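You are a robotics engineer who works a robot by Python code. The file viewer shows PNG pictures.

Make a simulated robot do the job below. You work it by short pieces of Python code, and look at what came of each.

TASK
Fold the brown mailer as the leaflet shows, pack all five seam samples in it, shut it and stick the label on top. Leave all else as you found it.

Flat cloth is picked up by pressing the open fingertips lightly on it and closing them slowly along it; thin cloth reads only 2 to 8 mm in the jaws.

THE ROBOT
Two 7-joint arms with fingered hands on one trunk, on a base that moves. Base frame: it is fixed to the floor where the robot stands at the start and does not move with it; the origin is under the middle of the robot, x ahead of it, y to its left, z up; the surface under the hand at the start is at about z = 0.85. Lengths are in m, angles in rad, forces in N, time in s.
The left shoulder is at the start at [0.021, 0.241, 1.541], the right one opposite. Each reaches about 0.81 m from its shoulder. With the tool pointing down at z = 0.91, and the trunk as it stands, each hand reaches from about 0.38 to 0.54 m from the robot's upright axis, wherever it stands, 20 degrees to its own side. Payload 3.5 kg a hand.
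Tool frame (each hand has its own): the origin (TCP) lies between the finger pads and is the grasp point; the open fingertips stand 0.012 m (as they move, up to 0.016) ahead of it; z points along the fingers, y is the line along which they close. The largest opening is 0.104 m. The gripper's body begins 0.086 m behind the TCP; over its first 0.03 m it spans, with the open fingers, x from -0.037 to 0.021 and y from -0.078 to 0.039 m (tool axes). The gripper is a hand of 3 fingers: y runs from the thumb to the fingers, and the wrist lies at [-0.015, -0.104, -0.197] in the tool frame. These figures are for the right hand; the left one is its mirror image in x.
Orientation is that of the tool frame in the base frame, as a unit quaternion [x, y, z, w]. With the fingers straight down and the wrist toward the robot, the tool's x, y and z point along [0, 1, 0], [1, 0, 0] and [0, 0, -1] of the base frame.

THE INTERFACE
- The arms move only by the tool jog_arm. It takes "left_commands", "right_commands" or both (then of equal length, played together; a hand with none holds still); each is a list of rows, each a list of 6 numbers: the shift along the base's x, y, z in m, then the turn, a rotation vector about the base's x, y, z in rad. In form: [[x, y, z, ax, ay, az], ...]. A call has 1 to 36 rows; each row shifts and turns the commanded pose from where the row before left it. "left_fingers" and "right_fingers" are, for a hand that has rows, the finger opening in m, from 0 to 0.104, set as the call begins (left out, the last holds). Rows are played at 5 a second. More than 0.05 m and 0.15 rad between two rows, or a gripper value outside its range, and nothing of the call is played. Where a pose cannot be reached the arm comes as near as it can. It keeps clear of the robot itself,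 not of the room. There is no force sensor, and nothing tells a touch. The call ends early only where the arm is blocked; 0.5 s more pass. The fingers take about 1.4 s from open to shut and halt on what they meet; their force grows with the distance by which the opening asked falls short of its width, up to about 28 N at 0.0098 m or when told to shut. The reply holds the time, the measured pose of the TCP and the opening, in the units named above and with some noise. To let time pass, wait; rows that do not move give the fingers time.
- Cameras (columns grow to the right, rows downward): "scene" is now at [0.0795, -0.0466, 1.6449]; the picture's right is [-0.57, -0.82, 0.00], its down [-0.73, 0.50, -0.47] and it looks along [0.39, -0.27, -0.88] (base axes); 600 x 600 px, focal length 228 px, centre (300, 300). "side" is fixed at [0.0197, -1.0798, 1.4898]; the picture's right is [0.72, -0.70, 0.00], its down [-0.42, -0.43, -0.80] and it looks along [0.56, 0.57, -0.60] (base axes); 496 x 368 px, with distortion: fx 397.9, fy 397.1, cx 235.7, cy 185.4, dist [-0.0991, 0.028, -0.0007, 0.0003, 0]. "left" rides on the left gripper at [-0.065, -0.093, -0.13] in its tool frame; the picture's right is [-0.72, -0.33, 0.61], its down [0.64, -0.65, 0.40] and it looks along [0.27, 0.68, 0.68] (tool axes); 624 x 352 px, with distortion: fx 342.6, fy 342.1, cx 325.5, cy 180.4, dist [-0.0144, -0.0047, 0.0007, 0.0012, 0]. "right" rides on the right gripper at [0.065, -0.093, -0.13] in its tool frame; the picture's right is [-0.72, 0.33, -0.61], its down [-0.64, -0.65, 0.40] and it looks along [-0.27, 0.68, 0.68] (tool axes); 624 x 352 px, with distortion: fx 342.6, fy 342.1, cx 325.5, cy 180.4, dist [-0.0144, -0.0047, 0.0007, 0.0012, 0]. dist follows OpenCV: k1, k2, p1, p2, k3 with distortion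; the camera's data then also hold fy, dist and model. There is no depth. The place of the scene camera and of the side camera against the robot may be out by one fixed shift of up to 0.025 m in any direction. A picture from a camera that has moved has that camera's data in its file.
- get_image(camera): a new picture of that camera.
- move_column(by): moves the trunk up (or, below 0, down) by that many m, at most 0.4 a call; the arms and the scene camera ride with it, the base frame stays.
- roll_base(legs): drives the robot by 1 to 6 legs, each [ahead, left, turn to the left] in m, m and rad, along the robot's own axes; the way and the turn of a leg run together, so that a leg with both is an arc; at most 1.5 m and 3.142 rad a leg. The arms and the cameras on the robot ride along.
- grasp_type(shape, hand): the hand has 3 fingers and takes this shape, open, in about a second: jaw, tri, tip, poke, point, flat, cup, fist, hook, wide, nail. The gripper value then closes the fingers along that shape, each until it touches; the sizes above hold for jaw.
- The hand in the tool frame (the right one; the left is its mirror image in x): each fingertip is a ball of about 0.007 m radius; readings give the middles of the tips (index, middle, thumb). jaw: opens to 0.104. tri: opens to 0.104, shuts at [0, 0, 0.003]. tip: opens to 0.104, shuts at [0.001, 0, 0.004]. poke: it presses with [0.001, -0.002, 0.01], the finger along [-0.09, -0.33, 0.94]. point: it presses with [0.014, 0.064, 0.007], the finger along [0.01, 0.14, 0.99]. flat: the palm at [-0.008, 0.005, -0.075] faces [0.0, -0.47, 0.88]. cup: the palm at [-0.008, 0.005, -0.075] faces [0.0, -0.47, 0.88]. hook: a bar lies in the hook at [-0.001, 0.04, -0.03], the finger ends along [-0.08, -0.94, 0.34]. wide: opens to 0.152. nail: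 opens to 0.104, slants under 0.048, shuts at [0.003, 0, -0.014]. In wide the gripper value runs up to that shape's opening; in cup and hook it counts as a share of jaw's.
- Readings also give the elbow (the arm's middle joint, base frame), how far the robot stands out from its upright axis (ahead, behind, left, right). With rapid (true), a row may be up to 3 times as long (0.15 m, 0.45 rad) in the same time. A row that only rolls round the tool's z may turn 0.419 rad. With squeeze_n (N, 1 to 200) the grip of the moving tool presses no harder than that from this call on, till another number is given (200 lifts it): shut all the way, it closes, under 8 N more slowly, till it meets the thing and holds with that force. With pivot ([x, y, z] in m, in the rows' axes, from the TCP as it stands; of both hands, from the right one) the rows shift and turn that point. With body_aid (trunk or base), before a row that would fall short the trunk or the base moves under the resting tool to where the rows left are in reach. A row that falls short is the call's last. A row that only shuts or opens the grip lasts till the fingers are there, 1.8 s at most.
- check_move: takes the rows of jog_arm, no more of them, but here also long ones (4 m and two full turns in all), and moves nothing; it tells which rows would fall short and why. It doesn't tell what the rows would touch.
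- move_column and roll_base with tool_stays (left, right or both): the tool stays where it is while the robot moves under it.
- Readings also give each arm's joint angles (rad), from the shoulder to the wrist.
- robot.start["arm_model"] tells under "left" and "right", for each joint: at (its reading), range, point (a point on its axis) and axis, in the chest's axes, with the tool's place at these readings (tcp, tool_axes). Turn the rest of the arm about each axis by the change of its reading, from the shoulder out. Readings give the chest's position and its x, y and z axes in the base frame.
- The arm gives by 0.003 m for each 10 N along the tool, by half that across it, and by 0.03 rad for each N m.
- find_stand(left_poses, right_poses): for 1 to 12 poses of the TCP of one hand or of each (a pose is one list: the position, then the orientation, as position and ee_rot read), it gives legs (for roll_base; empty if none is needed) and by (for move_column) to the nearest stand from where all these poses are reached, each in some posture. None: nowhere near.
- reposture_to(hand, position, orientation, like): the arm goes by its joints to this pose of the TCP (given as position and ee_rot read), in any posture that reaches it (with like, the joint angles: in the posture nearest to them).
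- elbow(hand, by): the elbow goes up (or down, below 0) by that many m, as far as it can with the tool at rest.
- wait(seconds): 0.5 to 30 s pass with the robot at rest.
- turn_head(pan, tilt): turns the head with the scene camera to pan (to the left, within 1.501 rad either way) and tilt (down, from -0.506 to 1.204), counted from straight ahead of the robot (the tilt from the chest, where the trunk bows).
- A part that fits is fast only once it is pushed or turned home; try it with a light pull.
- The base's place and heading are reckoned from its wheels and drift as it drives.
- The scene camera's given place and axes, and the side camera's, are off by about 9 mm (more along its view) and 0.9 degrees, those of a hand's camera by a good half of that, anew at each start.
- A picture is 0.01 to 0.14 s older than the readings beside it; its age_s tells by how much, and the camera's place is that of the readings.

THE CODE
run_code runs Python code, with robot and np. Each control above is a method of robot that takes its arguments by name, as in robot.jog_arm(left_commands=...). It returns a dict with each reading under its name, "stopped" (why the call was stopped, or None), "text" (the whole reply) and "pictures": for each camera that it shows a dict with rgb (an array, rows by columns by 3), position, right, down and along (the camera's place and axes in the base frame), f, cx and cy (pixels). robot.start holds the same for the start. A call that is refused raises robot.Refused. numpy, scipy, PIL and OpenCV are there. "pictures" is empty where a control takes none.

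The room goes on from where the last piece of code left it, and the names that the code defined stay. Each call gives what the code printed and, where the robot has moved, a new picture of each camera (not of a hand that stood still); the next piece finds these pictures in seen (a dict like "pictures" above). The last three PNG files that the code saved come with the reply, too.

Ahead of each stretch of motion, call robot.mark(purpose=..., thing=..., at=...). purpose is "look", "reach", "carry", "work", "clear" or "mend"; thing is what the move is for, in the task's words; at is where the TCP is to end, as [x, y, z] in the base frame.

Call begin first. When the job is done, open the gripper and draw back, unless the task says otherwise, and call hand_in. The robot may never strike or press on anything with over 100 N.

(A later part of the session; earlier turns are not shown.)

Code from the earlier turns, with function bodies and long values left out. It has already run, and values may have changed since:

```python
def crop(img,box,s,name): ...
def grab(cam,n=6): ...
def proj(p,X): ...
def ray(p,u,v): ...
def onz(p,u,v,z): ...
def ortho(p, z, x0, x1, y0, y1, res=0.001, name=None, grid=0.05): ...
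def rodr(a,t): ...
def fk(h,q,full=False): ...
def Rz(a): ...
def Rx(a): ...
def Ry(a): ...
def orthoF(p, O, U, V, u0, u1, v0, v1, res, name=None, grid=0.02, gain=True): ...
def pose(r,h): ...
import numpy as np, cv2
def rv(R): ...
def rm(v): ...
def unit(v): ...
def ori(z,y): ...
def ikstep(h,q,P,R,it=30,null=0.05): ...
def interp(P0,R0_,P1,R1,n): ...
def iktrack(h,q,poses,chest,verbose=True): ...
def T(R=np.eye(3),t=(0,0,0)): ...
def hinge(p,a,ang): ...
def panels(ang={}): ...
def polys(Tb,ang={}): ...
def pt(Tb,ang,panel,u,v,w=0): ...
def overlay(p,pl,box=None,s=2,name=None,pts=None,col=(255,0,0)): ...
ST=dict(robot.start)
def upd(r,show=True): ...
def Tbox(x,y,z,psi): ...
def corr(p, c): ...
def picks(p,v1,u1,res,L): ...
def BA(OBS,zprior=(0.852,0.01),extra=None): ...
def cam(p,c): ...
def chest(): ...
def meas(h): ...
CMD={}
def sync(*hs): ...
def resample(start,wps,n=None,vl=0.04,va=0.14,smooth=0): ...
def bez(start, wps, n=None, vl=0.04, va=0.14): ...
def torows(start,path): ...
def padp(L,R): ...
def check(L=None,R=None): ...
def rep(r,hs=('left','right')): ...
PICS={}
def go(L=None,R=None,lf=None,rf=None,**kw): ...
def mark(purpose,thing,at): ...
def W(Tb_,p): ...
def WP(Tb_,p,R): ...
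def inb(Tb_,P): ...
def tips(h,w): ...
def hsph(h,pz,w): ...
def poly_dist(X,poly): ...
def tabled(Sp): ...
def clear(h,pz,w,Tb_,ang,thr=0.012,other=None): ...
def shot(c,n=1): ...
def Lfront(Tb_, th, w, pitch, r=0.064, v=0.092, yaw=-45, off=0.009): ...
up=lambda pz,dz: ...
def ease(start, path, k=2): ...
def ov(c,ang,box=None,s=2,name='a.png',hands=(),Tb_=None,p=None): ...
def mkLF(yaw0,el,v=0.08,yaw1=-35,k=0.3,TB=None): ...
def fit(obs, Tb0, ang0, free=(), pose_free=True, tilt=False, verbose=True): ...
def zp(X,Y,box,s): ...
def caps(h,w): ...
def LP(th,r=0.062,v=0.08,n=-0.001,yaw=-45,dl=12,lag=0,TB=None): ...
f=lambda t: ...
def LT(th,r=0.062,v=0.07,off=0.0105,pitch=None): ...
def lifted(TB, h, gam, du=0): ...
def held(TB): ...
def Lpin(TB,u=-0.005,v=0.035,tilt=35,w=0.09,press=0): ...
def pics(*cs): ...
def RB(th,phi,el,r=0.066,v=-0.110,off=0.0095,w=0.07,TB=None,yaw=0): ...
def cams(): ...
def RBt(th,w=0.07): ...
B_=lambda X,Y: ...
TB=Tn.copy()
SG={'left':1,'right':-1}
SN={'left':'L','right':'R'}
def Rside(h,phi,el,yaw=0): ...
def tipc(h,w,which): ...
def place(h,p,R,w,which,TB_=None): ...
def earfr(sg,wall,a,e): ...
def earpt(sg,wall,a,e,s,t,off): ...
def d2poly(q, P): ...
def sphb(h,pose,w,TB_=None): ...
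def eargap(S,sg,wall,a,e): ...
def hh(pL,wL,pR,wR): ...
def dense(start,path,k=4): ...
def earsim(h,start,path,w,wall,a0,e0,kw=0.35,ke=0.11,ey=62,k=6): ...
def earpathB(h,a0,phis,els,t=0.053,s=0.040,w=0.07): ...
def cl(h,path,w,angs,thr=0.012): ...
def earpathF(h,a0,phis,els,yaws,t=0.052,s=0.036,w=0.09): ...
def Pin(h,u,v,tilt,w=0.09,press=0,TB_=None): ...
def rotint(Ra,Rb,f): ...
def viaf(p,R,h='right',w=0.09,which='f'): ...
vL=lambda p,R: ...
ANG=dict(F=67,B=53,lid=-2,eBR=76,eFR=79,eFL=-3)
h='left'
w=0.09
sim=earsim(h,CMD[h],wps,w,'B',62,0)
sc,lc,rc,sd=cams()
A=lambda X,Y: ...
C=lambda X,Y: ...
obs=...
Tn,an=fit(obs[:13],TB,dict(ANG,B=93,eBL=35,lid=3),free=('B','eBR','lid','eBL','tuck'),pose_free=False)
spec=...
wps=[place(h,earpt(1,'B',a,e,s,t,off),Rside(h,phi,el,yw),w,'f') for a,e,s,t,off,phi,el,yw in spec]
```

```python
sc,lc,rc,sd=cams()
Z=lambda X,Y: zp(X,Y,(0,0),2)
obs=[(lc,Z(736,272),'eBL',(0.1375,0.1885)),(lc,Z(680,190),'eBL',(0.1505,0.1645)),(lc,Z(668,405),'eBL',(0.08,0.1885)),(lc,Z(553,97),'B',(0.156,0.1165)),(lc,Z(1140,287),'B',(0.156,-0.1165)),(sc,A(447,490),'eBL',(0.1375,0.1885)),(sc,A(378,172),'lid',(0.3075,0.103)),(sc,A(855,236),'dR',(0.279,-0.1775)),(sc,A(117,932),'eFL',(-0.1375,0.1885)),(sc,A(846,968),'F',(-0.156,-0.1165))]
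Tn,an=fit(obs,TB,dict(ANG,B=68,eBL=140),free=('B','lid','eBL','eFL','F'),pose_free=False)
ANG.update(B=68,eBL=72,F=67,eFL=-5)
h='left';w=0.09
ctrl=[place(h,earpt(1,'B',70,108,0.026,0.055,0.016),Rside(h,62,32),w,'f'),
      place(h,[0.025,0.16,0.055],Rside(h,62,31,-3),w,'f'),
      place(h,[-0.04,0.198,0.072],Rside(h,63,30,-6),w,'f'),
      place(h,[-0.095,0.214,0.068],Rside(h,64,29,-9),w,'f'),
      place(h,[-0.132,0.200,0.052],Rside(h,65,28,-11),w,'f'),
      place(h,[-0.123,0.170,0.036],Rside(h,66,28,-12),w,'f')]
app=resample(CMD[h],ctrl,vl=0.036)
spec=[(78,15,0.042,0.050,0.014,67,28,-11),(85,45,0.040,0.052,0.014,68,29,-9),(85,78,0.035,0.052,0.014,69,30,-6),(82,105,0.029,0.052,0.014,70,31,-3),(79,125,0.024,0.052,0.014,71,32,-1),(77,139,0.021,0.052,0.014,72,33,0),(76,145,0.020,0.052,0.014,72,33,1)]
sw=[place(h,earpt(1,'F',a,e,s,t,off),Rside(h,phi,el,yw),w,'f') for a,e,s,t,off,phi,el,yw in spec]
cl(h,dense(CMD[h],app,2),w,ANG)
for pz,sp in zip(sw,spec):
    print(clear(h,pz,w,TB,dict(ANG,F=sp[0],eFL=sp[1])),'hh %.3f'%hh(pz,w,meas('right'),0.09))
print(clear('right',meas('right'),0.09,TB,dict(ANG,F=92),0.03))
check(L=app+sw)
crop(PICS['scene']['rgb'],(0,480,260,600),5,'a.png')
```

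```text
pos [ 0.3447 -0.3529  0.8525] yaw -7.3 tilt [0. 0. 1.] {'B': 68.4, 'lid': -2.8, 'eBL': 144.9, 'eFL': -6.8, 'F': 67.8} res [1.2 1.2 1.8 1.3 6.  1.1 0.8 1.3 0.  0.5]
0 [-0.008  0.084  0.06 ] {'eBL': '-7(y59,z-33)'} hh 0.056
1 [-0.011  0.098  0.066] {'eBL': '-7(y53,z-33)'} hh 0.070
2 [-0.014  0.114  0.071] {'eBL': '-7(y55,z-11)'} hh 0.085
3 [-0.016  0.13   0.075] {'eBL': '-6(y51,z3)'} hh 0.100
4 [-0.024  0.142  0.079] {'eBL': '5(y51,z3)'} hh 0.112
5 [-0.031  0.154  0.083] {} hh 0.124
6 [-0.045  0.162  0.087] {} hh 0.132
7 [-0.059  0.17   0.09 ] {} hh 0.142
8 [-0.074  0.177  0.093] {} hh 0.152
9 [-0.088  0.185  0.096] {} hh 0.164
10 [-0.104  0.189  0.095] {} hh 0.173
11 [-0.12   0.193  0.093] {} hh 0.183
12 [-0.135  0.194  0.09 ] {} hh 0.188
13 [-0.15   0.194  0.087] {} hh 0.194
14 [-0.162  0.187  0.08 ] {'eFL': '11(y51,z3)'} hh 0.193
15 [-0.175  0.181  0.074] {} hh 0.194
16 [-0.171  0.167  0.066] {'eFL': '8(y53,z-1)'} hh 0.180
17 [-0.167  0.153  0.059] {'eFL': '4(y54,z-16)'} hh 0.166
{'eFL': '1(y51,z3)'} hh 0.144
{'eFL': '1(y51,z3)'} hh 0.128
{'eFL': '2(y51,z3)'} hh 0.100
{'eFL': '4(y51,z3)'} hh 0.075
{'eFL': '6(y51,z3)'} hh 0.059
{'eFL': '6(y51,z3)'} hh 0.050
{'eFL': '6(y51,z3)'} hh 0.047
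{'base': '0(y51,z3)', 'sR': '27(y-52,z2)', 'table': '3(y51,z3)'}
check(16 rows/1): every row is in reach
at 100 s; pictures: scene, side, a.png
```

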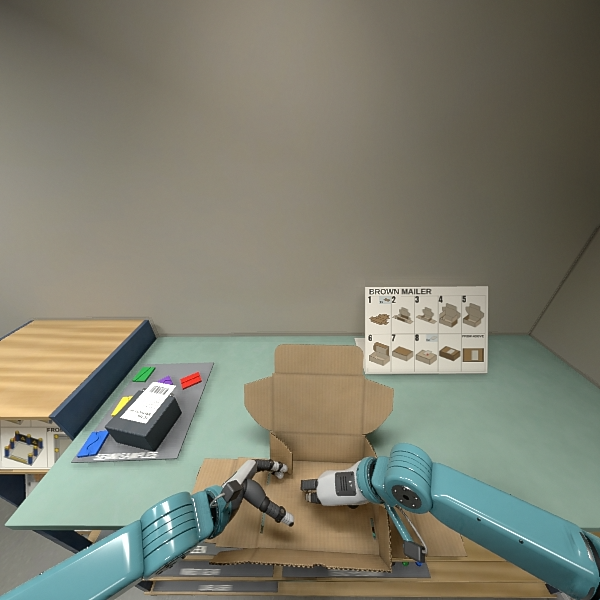

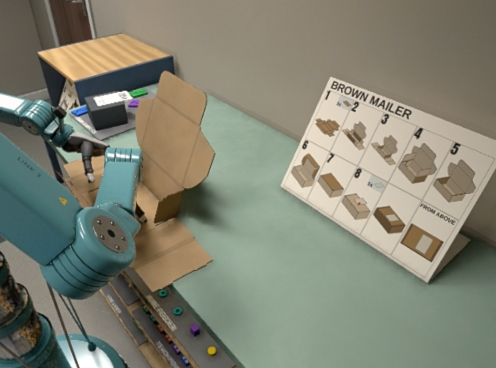

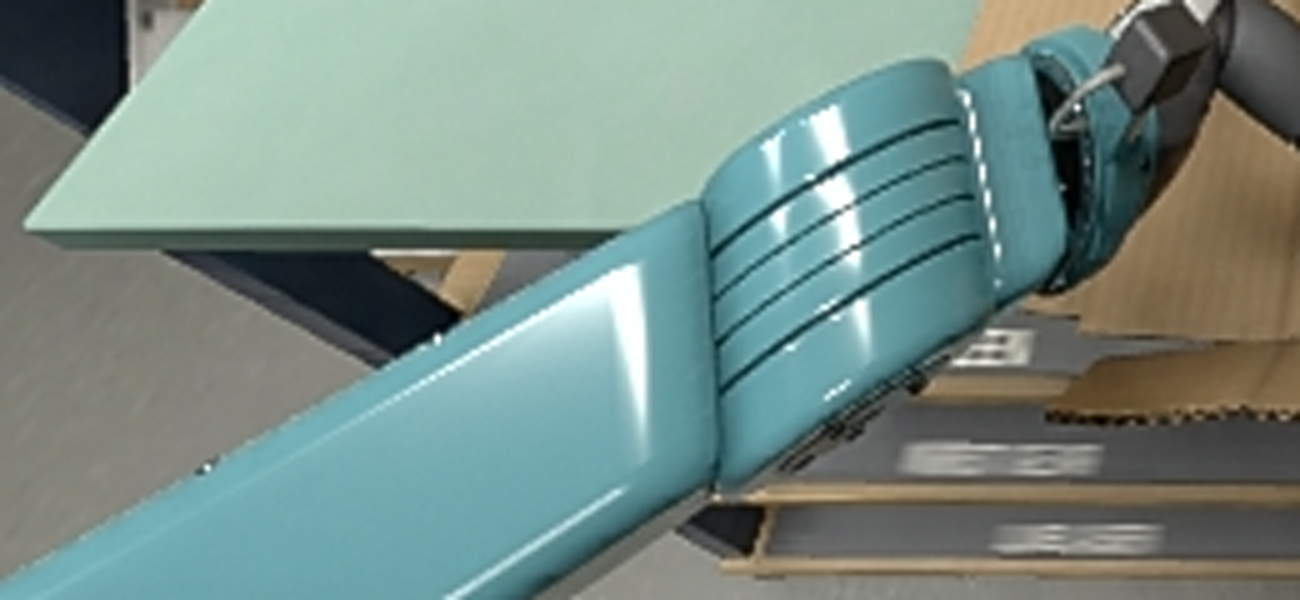

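```python
spec=[(78,15,0.042,0.050,0.014,67,28,-11),(85,45,0.040,0.052,0.014,68,29,-9),(85,78,0.035,0.052,0.014,69,30,-6),(82,105,0.030,0.052,0.013,70,31,-3),(79,125,0.025,0.052,0.011,71,32,-1),(76,140,0.022,0.052,0.010,72,33,0),(74,146,0.021,0.052,0.010,72,33,1)]
sw=[place(h,earpt(1,'F',a,e,s,t,off),Rside(h,phi,el,yw),w,'f') for a,e,s,t,off,phi,el,yw in spec]
if check(L=app+sw):
    mark('reach','left front ear of the mailer',app[-1][0]); go(L=app)
    pics(); midL=dict(PICS)
    ov('left',ANG,(0,0,624,352),2,'b.png',hands=('left',),Tb_=TB)
    ov('scene',ANG,(150,330,450,600),4,'c.png',hands=('left',),Tb_=TB)
    mark('work','left front ear of the mailer',sw[-1][0]); go(L=sw)
    pics(); ov('left',dict(ANG,F=74,eFL=146),(0,0,624,352),2,'a.png',hands=('left',),Tb_=TB)
```

```text
check(16 rows/1): every row is in reach
 l P [ 0.1988 -0.1805  0.9108] err mm [ 0.3 -0.6 -0.3] rot [-0.002 -0.003  0.001] w 0.0901 q [-0.74  0.83 -0.45  2.22 -0.36 -0.26  2.2 ] 
    tips [[-0.0062, 0.0518, 0.0041], [0.0116, 0.0528, 0.004], [0.0009, -0.0524, 0.0027]]
 t 102.7 chest z 1.3351 stopped None {"left joints allow a turn about the tool's z of": [5.585, -2.269]}
 l P [ 0.2588 -0.2684  0.8997] err mm [ 0.2 -0.3 -0.9] rot [ 0.001 -0.001  0.005] w 0.0905 q [-0.03  0.8  -1.    2.09 -0.08 -0.47  1.94] 
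    tips [[-0.0062, 0.0518, 0.0041], [0.0116, 0.0528, 0.004], [0.0009, -0.0524, 0.0027]]
 t 104.8 chest z 1.3358 stopped None {"left joints allow a turn about the tool's z of": [5.585, -2.269]}
at 105 s; pictures: scene, left, side, b.png, c.png, a.png
```

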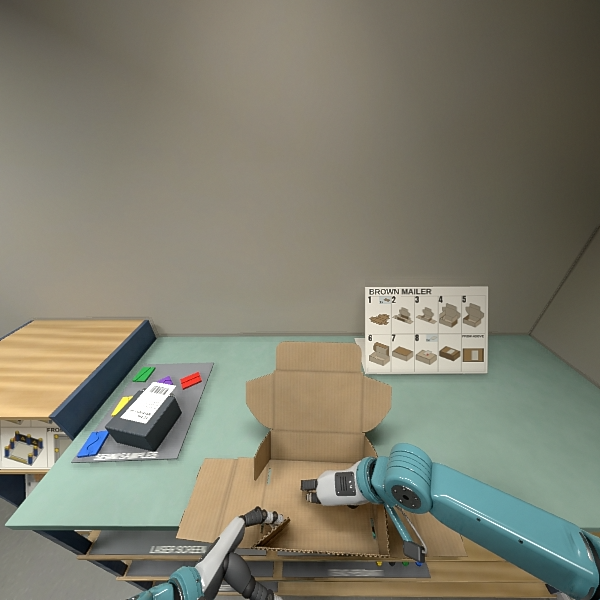

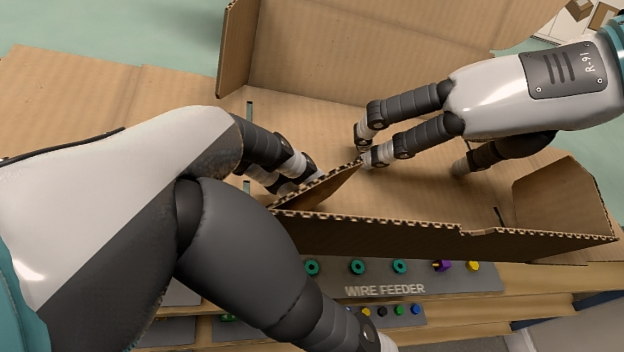

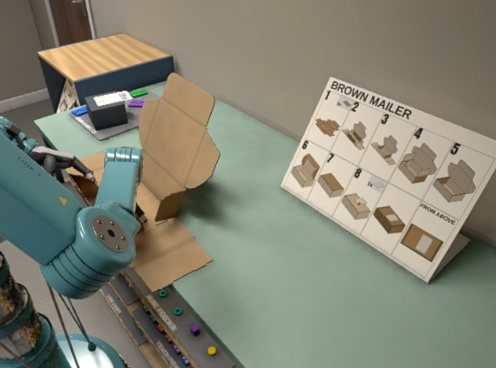

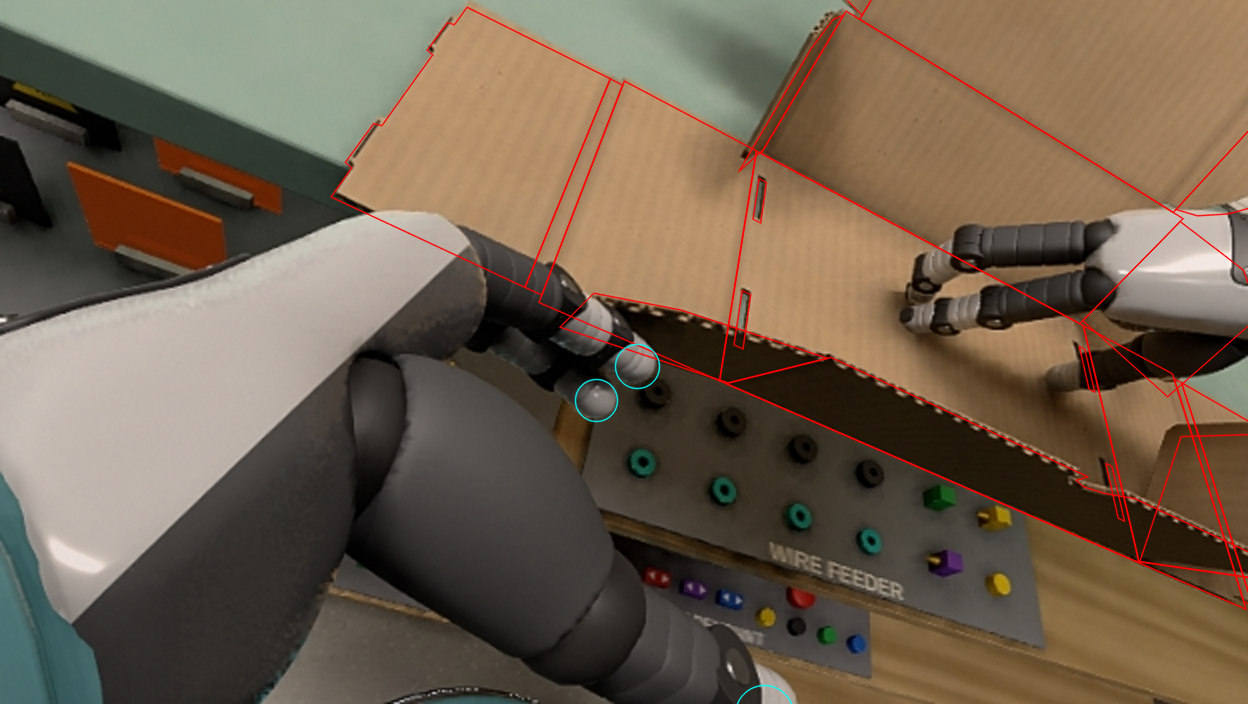

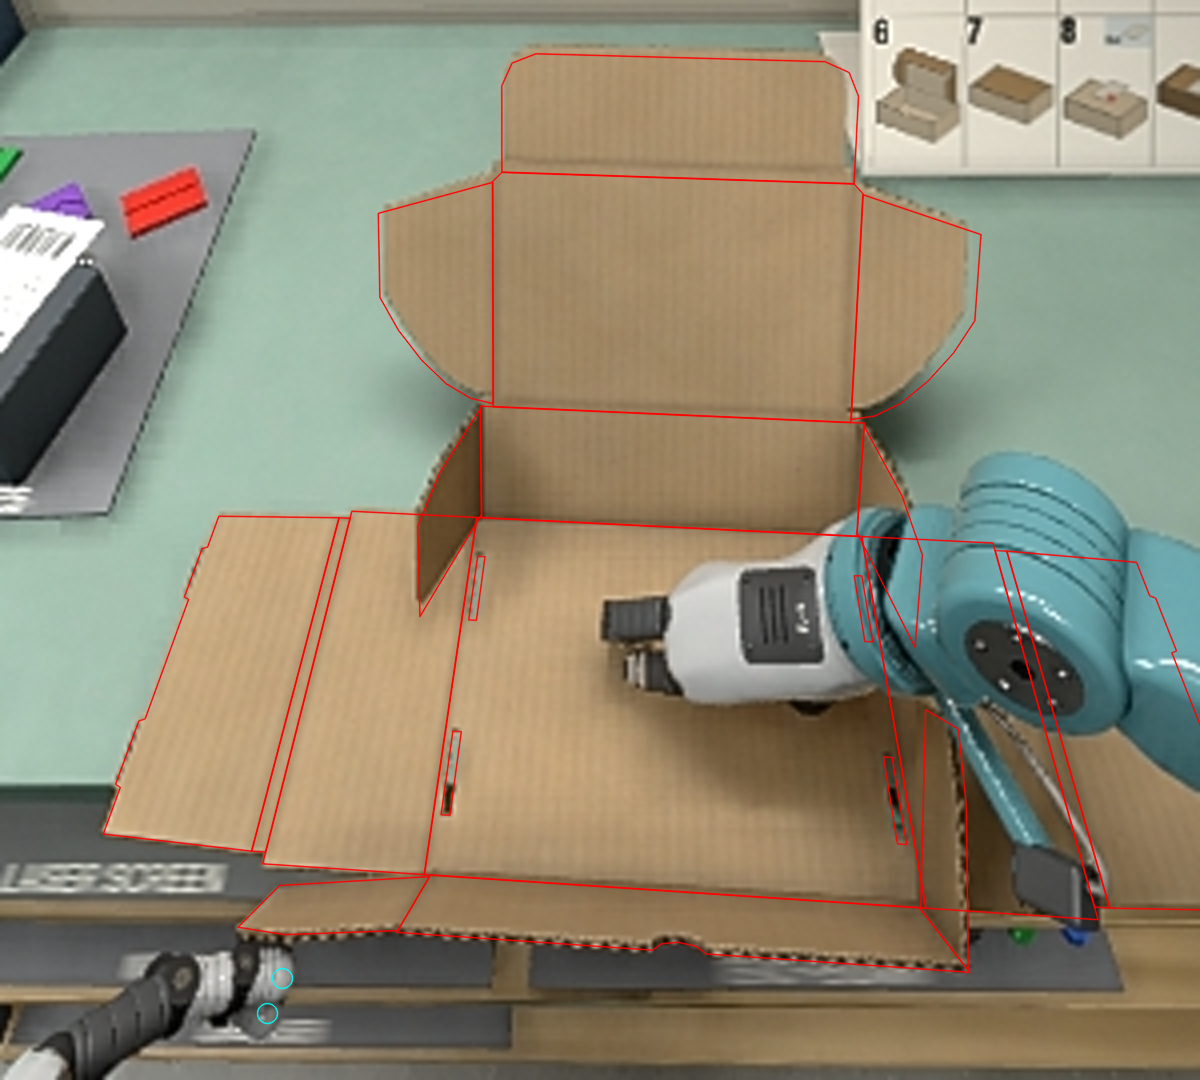

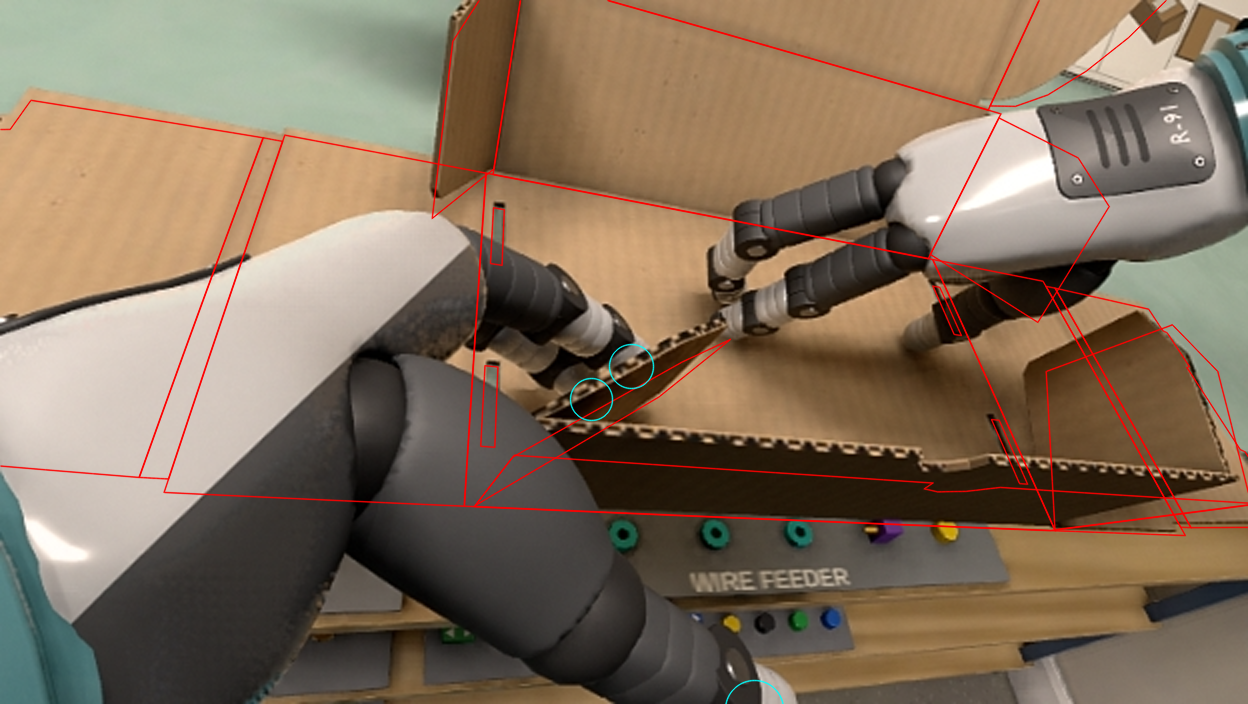

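```python
lm=cam(midL['left'],'left'); sm=cam(midL['scene'],'scene')
for p,px in [(lm,Z(2,21)),(lm,Z(170,94)),(lm,Z(340,165)),(sm,zp(2,785,(150,330),4)),(sm,zp(115,786,(150,330),4)),(sm,zp(30,229,(0,480),5))]:
    P=onz(p,px[0],px[1],0.85); print(P.round(4),inb(TB,P).round(4))
print('corner',inb(TB,onz(lm,*Z(334,195),0.8525)).round(4),inb(TB,onz(sm,*zp(104,833,(150,330),4),0.8525)).round(4))
crop(midL['left']['rgb'],(120,50,240,130),9,'a.png')
sc,lc,rc,sd=cams()
A=lambda X,Y: zp(X,Y,(150,330),4)
obs=[(lc,Z(722,318),'eFL',(-0.1375,0.1885)),(lc,Z(920,452),'F',(-0.156,0.011)),(lc,Z(1235,478),'F',(-0.156,-0.1165)),(lc,Z(435,195),'eBL',(0.08,0.1885)),(lc,Z(452,18),'eBL',(0.1375,0.1885)),(sm,A(503,162),'lid',(0.3075,0.103)),(sm,A(966,222),'dR',(0.279,-0.1775)),(sm,A(420,602),'eBL',(0.08,0.1885)),(sm,A(483,400),'B',(0.156,0.1165))]
Tn,an=fit(obs,TB,dict(ANG,F=80,eFL=146),free=('B','lid','eBL','eFL','F'),pose_free=False)
```

```text
[0.3402 0.0548 0.85  ] [-0.0561  0.4038 -0.0025]
[ 0.3338 -0.0011  0.85  ] [-0.0554  0.3475 -0.0025]
[ 0.3283 -0.0618  0.85  ] [-0.0531  0.2866 -0.0025]
[ 0.3333 -0.0044  0.85  ] [-0.0555  0.3443 -0.0025]
[ 0.3281 -0.0628  0.85  ] [-0.0532  0.2857 -0.0025]
[0.3585 0.2955 0.85  ] [-0.0685  0.6449 -0.0025]
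corner [-0.0697  0.2814  0.    ] [-0.0708  0.2815  0.    ]
pos [ 0.3447 -0.3529  0.8525] yaw -7.3 tilt [0. 0. 1.] {'B': 62.3, 'lid': 0.0, 'eBL': 71.6, 'eFL': 145.0, 'F': 80.6} res [1.9 3.6 6.5 2.1 1.8 0.9 1.3 0.7 0.8]
at 105 s; pictures: a.png
```

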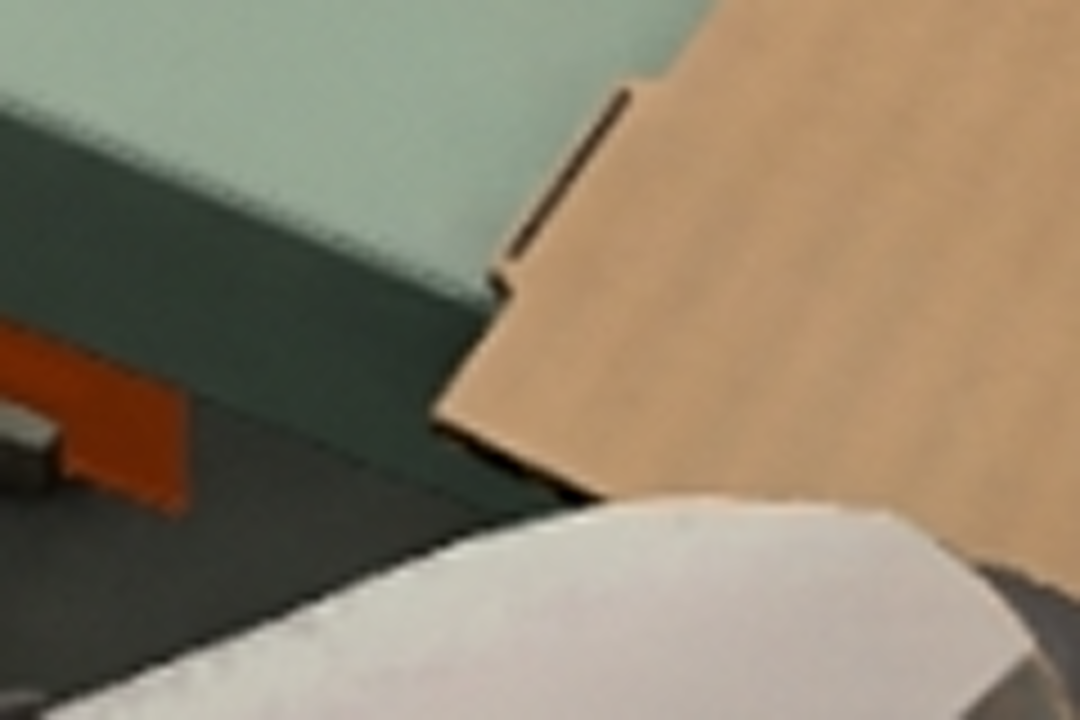

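```python
ANG=dict(F=78,B=63,lid=-1,eBR=76,eFR=79,eBL=71,eFL=73)
def benchgap(h,pose,w):
    S=hsph(h,pose,w); n=np.array([1,-0.081]); n/=np.linalg.norm(n)
    dx=-((S[:,0]-0.3325)*n[0]+S[:,1]*n[1]); dz=S[:,2]-0.85
    d=np.where((dx<0)&(dz<0),np.maximum(dx,dz),np.hypot(np.maximum(dx,0),np.maximum(dz,0)))-S[:,3]; i=d.argmin(); return d[i],i
def wingang(h,sig,t,i): s=SN[h]; return {'s'+s:sig,'t'+s:t,'i'+s:i}
def wingpose(h,sig,t,i,u,d,phi,el,yaw,w,extra=0,which='f'):
    a=wingang(h,sig,t,i); M=panels(a)['i'+SN[h]][0]; R=Rside(h,phi,el,yaw)
    n=M[:3,2]; c=(M@np.array([u,SG[h]*(0.206+d),-0.0095-extra,1]))[:3]
    tp=np.array(tips(h,w))[:2]@R.T; ref=R@tipc(h,w,which)
    sh=((tp-ref)@n).max()
    return WP(TB,c-ref-sh*n,R)
def earsfor(h,sig,A0):
    a=dict(A0); s=SN[h]
    if sig>60:
        for k in ('eB'+s,'eF'+s): a[k]=max(a[k],np.interp(sig,[60,90,100],[a[k],91,105]))
    return a
h='left';w=0.07
spec=[(0,0,0,-0.0655,0.040,85,3,-40,0.004,'i'),(6,1,1,-0.0655,0.040,87,4,-39,0,'i'),(14,3,3,-0.064,0.041,93,8,-35,0,'i'),(23,6,6,-0.054,0.043,101,12,-29,0,'f'),(32,9,9,-0.040,0.045,110,16,-23,0,'f'),(42,13,12,-0.028,0.047,120,20,-17,0,'f'),(52,17,15,-0.019,0.048,130,24,-12,0,'f'),(62,20,18,-0.013,0.048,140,28,-8,0,'f'),(72,22,20,-0.010,0.048,150,32,-5,0,'f'),(82,23,21,-0.009,0.048,159,36,-3,0,'f'),(89,26,24,-0.008,0.048,167,40,-1,0,'f'),(92,32,30,-0.008,0.048,174,45,0,0,'f'),(92,39,38,-0.008,0.048,180,50,0,0,'f')]
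roll1=[wingpose(h,*sp[:8],w,extra=sp[8],which=sp[9]) for sp in spec]
for sp,pz in zip(spec,roll1):
    a=dict(earsfor(h,sp[0],ANG),**wingang(h,*sp[:3])); S=sphb(h,pz,w)
    c=clear(h,pz,w,TB,a); c.pop('table',None)
    print(sp[:3],'idx',S[18,:3].round(3),'th',S[57,:3].round(3),'wr',hsph(h,pz,w)[78,:3].round(2),c,'bench %.3f(%d)'%benchgap(h,pz,w),'hh %.3f'%hh(pz,w,meas('right'),0.09))
R1=roll1[0][1]; Rc=CMD[h][1]
ctrl=[viaf(earpt(1,'F',78,108,0.026,0.055,0.016),rotint(Rc,R1,0.05),h,0.085),
      viaf([-0.045,0.165,0.036],rotint(Rc,R1,0.25),h,0.075),
      viaf([-0.085,0.215,0.026],rotint(Rc,R1,0.55),h,w),
      viaf([-0.102,0.243,0.0],rotint(Rc,R1,0.82),h,w),
      viaf([-0.090,0.252,-0.022],rotint(Rc,R1,0.96),h,w),roll1[0]]
app=ease(CMD[h],resample(CMD[h],ctrl,vl=0.034,va=0.13),1)
for i,pz in enumerate(dense(CMD[h],app,2)):
    c=clear(h,pz,w,TB,ANG); c.pop('table',None); print(i,sphb(h,pz,w)[18,:3].round(3),c,'bench %.3f(%d)'%benchgap(h,pz,w))
r1=resample(roll1[0],roll1[1:],vl=0.03,va=0.14)
print(len(app),len(r1)); _=iktrack(h,ST['left_joint angles'],(app+r1)[::2],chest())
check(L=app+r1)
```

```text
(0, 0, 0) idx [-0.065  0.246 -0.014] th [-0.132  0.192 -0.012] wr [ 0.08 -0.01  0.84] {'iL': '3(y47,z-20)'} bench 0.006(18) hh 0.199
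(6, 1, 1) idx [-0.065  0.246  0.005] th [-0.133  0.194  0.004] wr [ 0.08 -0.01  0.86] {'iL': '2(y47,z-15)'} bench 0.008(39) hh 0.198
(14, 3, 3) idx [-0.064  0.245  0.026] th [-0.135  0.199  0.016] wr [0.09 0.01 0.88] {'iL': '2(y41,z4)'} bench 0.010(39) hh 0.201
(23, 6, 6) idx [-0.054  0.242  0.053] th [-0.129  0.207  0.032] wr [0.12 0.03 0.9 ] {'iL': '2(y41,z4)'} bench 0.032(39) hh 0.203
(32, 9, 9) idx [-0.042  0.231  0.078] th [-0.118  0.211  0.045] wr [0.15 0.05 0.92] {'iL': '2(y41,z4)'} bench 0.058(39) hh 0.195
(42, 13, 12) idx [-0.031  0.211  0.103] th [-0.104  0.208  0.059] wr [0.19 0.06 0.94] {'iL': '2(y41,z4)'} bench 0.073(57) hh 0.178
(52, 17, 15) idx [-0.024  0.186  0.121] th [-0.089  0.198  0.068] wr [0.23 0.05 0.96] {'iL': '2(y41,z4)'} bench 0.073(57) hh 0.159
(62, 20, 18) idx [-0.019  0.158  0.131] th [-0.073  0.184  0.071] wr [0.27 0.04 0.97] {'iL': '2(y41,z4)'} bench 0.069(57) hh 0.138
(72, 22, 20) idx [-0.017  0.131  0.134] th [-0.058  0.169  0.07 ] wr [0.3  0.02 0.98] {'iL': '2(y41,z4)'} bench 0.065(57) hh 0.116
(82, 23, 21) idx [-0.017  0.106  0.132] th [-0.044  0.154  0.067] wr [0.33 0.   0.99] {'iL': '2(y41,z4)'} bench 0.062(57) hh 0.095
(89, 26, 24) idx [-0.016  0.087  0.126] th [-0.03   0.142  0.063] wr [ 0.35 -0.02  1.  ] {'iL': '2(y41,z4)'} bench 0.057(57) hh 0.075
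(92, 32, 30) idx [-0.016  0.073  0.116] th [-0.019  0.135  0.057] wr [ 0.37 -0.03  1.01] {'sL': '9(y-42,z2)', 'iL': '2(y41,z4)'} bench 0.051(57) hh 0.058
(92, 39, 38) idx [-0.017  0.067  0.103] th [-0.011  0.133  0.05 ] wr [ 0.39 -0.05  1.02] {'sL': '7(y-42,z2)', 'iL': '2(y41,z4)'} bench 0.044(57) hh 0.045
0 [-0.046  0.086  0.042] {'eFL': '-8(y41,z-52)'} bench 0.024(39)
1 [-0.038  0.099  0.044] {'eFL': '-7(y46,z-41)'} bench 0.026(39)
2 [-0.037  0.114  0.045] {'eFL': '-6(y47,z-20)'} bench 0.026(39)
3 [-0.037  0.129  0.045] {'eFL': '-6(y43,z0)'} bench 0.026(39)
4 [-0.041  0.145  0.045] {'eFL': '6(y41,z4)'} bench 0.025(39)
5 [-0.045  0.161  0.044] {} bench 0.024(39)
6 [-0.053  0.173  0.042] {} bench 0.023(39)
7 [-0.062  0.185  0.039] {} bench 0.025(38)
8 [-0.071  0.197  0.037] {} bench 0.027(34)
9 [-0.08   0.209  0.035] {} bench 0.031(34)
10 [-0.085  0.217  0.029] {} bench 0.031(34)
11 [-0.09   0.225  0.024] {} bench 0.034(34)
12 [-0.094  0.232  0.017] {} bench 0.037(34)
13 [-0.099  0.24   0.01 ] {} bench 0.042(34)
14 [-0.095  0.245  0.   ] {} bench 0.036(18)
15 [-0.091  0.25  -0.01 ] {} bench 0.032(18)
16 [-0.082  0.249 -0.011] {'iL': '7(y41,z4)'} bench 0.023(18)
17 [-0.073  0.247 -0.012] {'iL': '5(y43,z0)'} bench 0.014(18)
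18 [-0.069  0.246 -0.013] {'iL': '4(y47,z-15)'} bench 0.010(18)
19 [-0.065  0.246 -0.014] {'iL': '3(y47,z-20)'} bench 0.006(18)
10 16
l [-0.07  0.84 -0.88  2.08  0.07 -0.39  1.82] err 0.000 0.00 elb [ 0.02  0.45 -0.22] wr [ 0.18  0.24 -0.3 ]
l [-0.42  0.8  -0.53  2.01  0.12 -0.1   1.69] err 0.000 0.00 elb [-0.05  0.45 -0.21] wr [ 0.15  0.29 -0.33]
l [-0.66  0.65 -0.33  1.85  0.19  0.27  1.55] err 0.000 0.00 elb [-0.11  0.42 -0.21] wr [ 0.09  0.32 -0.38]
l [-0.65  0.52 -0.34  1.57  0.27  0.63  1.51] err 0.000 0.00 elb [-0.12  0.38 -0.23] wr [ 0.05  0.32 -0.44]
l [-0.5   0.39 -0.37  1.32  0.3   0.79  1.54] err 0.000 0.00 elb [-0.09  0.35 -0.26] wr [ 0.06  0.3  -0.49]
l [-0.53  0.44 -0.35  1.44  0.29  0.73  1.47] err 0.000 0.00 elb [-0.1   0.36 -0.25] wr [ 0.07  0.3  -0.47]
l [-0.53  0.6  -0.36  1.57  0.22  0.69  1.4 ] err 0.000 0.00 elb [-0.09  0.4  -0.23] wr [ 0.1   0.34 -0.43]
l [-0.44  0.73 -0.4   1.62  0.12  0.7   1.37] err 0.000 0.00 elb [-0.06  0.43 -0.22] wr [ 0.14  0.36 -0.41]
l [-0.3   0.82 -0.48  1.64 -0.01  0.72  1.36] err 0.000 0.00 elb [-0.02  0.45 -0.21] wr [ 0.19  0.37 -0.38]
l [-0.13  0.85 -0.59  1.64 -0.17  0.76  1.35] err 0.000 0.00 elb [ 0.02  0.46 -0.21] wr [ 0.23  0.36 -0.36]
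l [ 0.06  0.83 -0.7   1.6  -0.34  0.81  1.35] err 0.000 0.00 elb [ 0.06  0.45 -0.21] wr [ 0.28  0.35 -0.35]
l [ 0.25  0.78 -0.82  1.55 -0.53  0.88  1.33] err 0.000 0.00 elb [ 0.1   0.44 -0.22] wr [ 0.32  0.32 -0.33]
l [ 0.43  0.72 -0.94  1.49 -0.72  0.93  1.33] err 0.000 0.00 elb [ 0.14  0.42 -0.21] wr [ 0.36  0.29 -0.31]
check(26 rows/1): every row is in reach
at 105 s; pictures: scene, side
```

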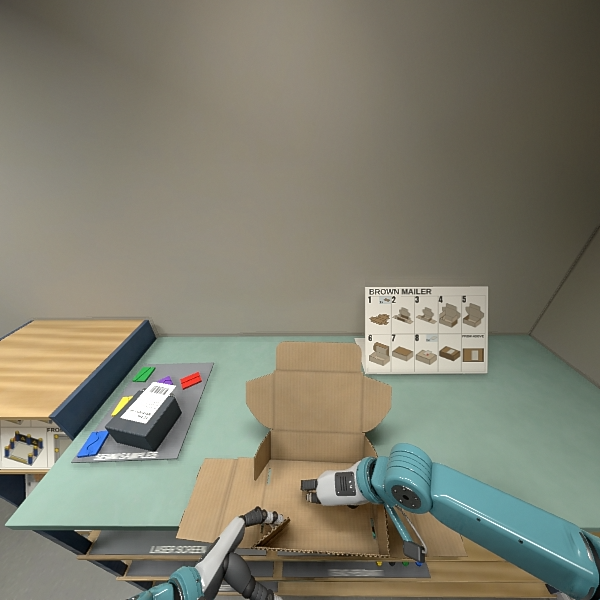

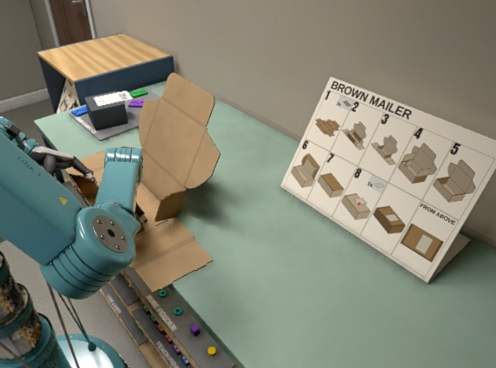

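```python
mark('reach','left side wall of the mailer',app[-1][0]); go(L=app,lf=0.07)
pics(); ov('left',ANG,(0,0,624,352),2,'a.png',hands=('left',),Tb_=TB)
ov('scene',ANG,(130,400,430,600),4,'b.png',hands=('left',),Tb_=TB)
print(inb(TB,meas(h)[0]+meas(h)[1]@np.array(ST['left_fingertips'][0])))
```

```text
l P [ 0.2718 -0.1182  0.8355] err mm [-1.3  1.8 -1.4] rot [-0.002 -0.001 -0.003] w 0.0696 q [-0.52  0.19 -0.08  1.29 -0.18  0.79  1.85] 
    tips [[-0.0061, 0.0423, 0.0044], [0.011, 0.0424, 0.004], [-0.0002, -0.0434, 0.0024]]
 t 108.0 chest z 1.3358 stopped None {"left joints allow a turn about the tool's z of": [0.873, -1.571]}
[-0.06641297  0.24741513 -0.01484228]
at 108 s; pictures: scene, left, side, a.png, b.png
```

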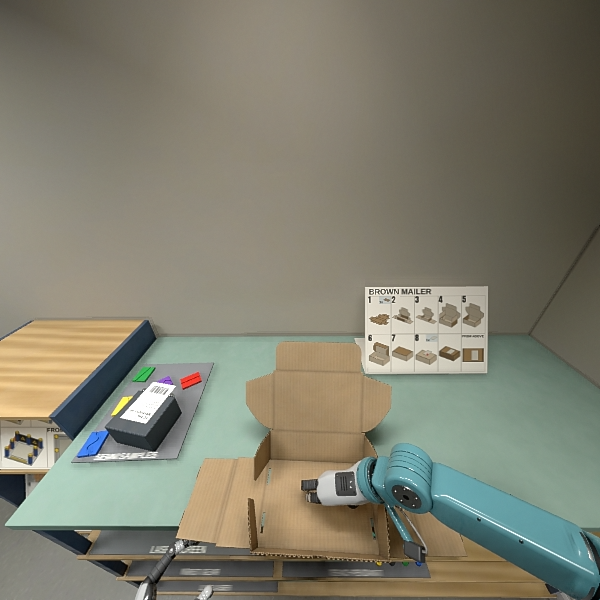

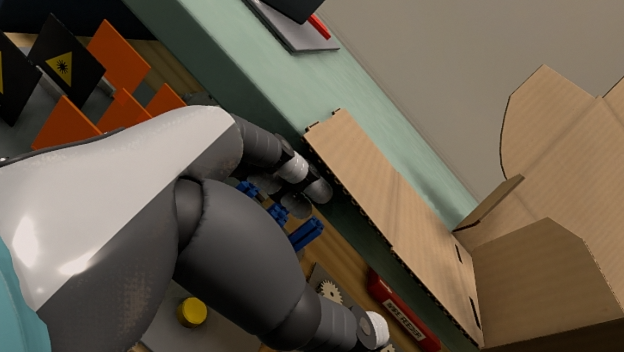

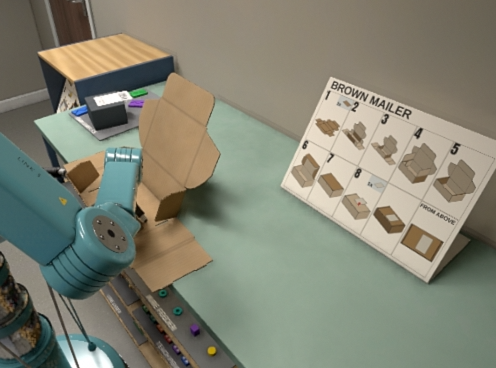

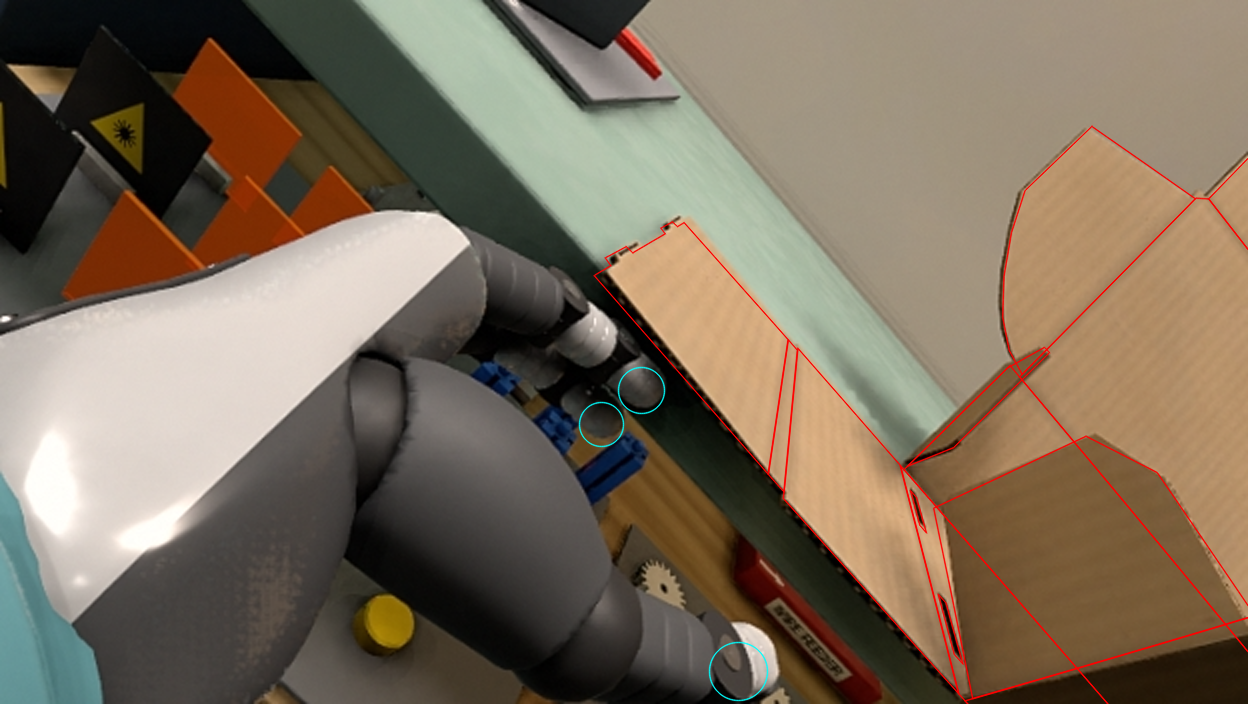

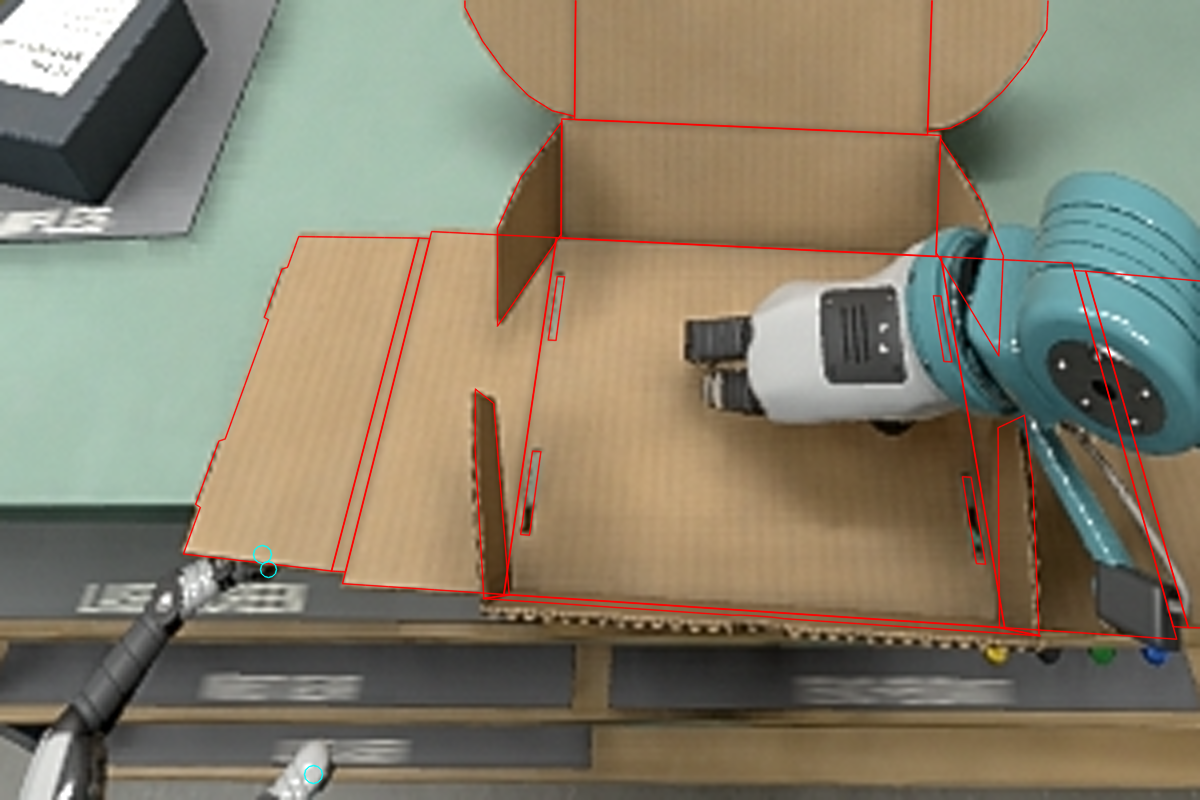

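```python
ANG.update(F=77,eFL=73)
sp2=[list(s) for s in spec]; sp2[1][3]=-0.063; sp2[2][3]=-0.0605; sp2[3][3]=-0.052
roll1=[wingpose(h,*sp[:8],w,extra=sp[8],which=sp[9]) for sp in sp2]
r1=[roll1[1]]+resample(roll1[1],roll1[2:],vl=0.028,va=0.14)
print(len(r1))
if check(L=r1):
    mark('work','left side wall of the mailer',r1[-1][0]); go(L=r1)
    pics(); a=dict(ANG,eBL=95,eFL=92,**wingang(h,92,39,38))
    ov('left',a,(0,0,624,352),2,'a.png',hands=('left',),Tb_=TB)
    ov('scene',a,(180,330,480,600),4,'b.png',hands=('left',),Tb_=TB)
    ov('right',a,(0,0,624,352),2,'c.png',hands=('left',),Tb_=TB)
```

```text
17
check(17 rows/1): every row is in reach
 l P [ 0.3462 -0.2499  0.9313] err mm [-1.   0.9 -0.5] rot [-0.001 -0.004 -0.001] w 0.0692 q [ 0.31  0.56 -0.63  1.48 -1.12  1.13  1.48] 
    tips [[-0.0061, 0.0423, 0.0044], [0.011, 0.0431, 0.0045], [-0.0002, -0.0434, 0.0024]]
 t 111.9 chest z 1.3356 stopped None {"left joints allow a turn about the tool's z of": [4.014, -0.873]}
at 112 s; pictures: scene, left, side, a.png, b.png, c.png
```

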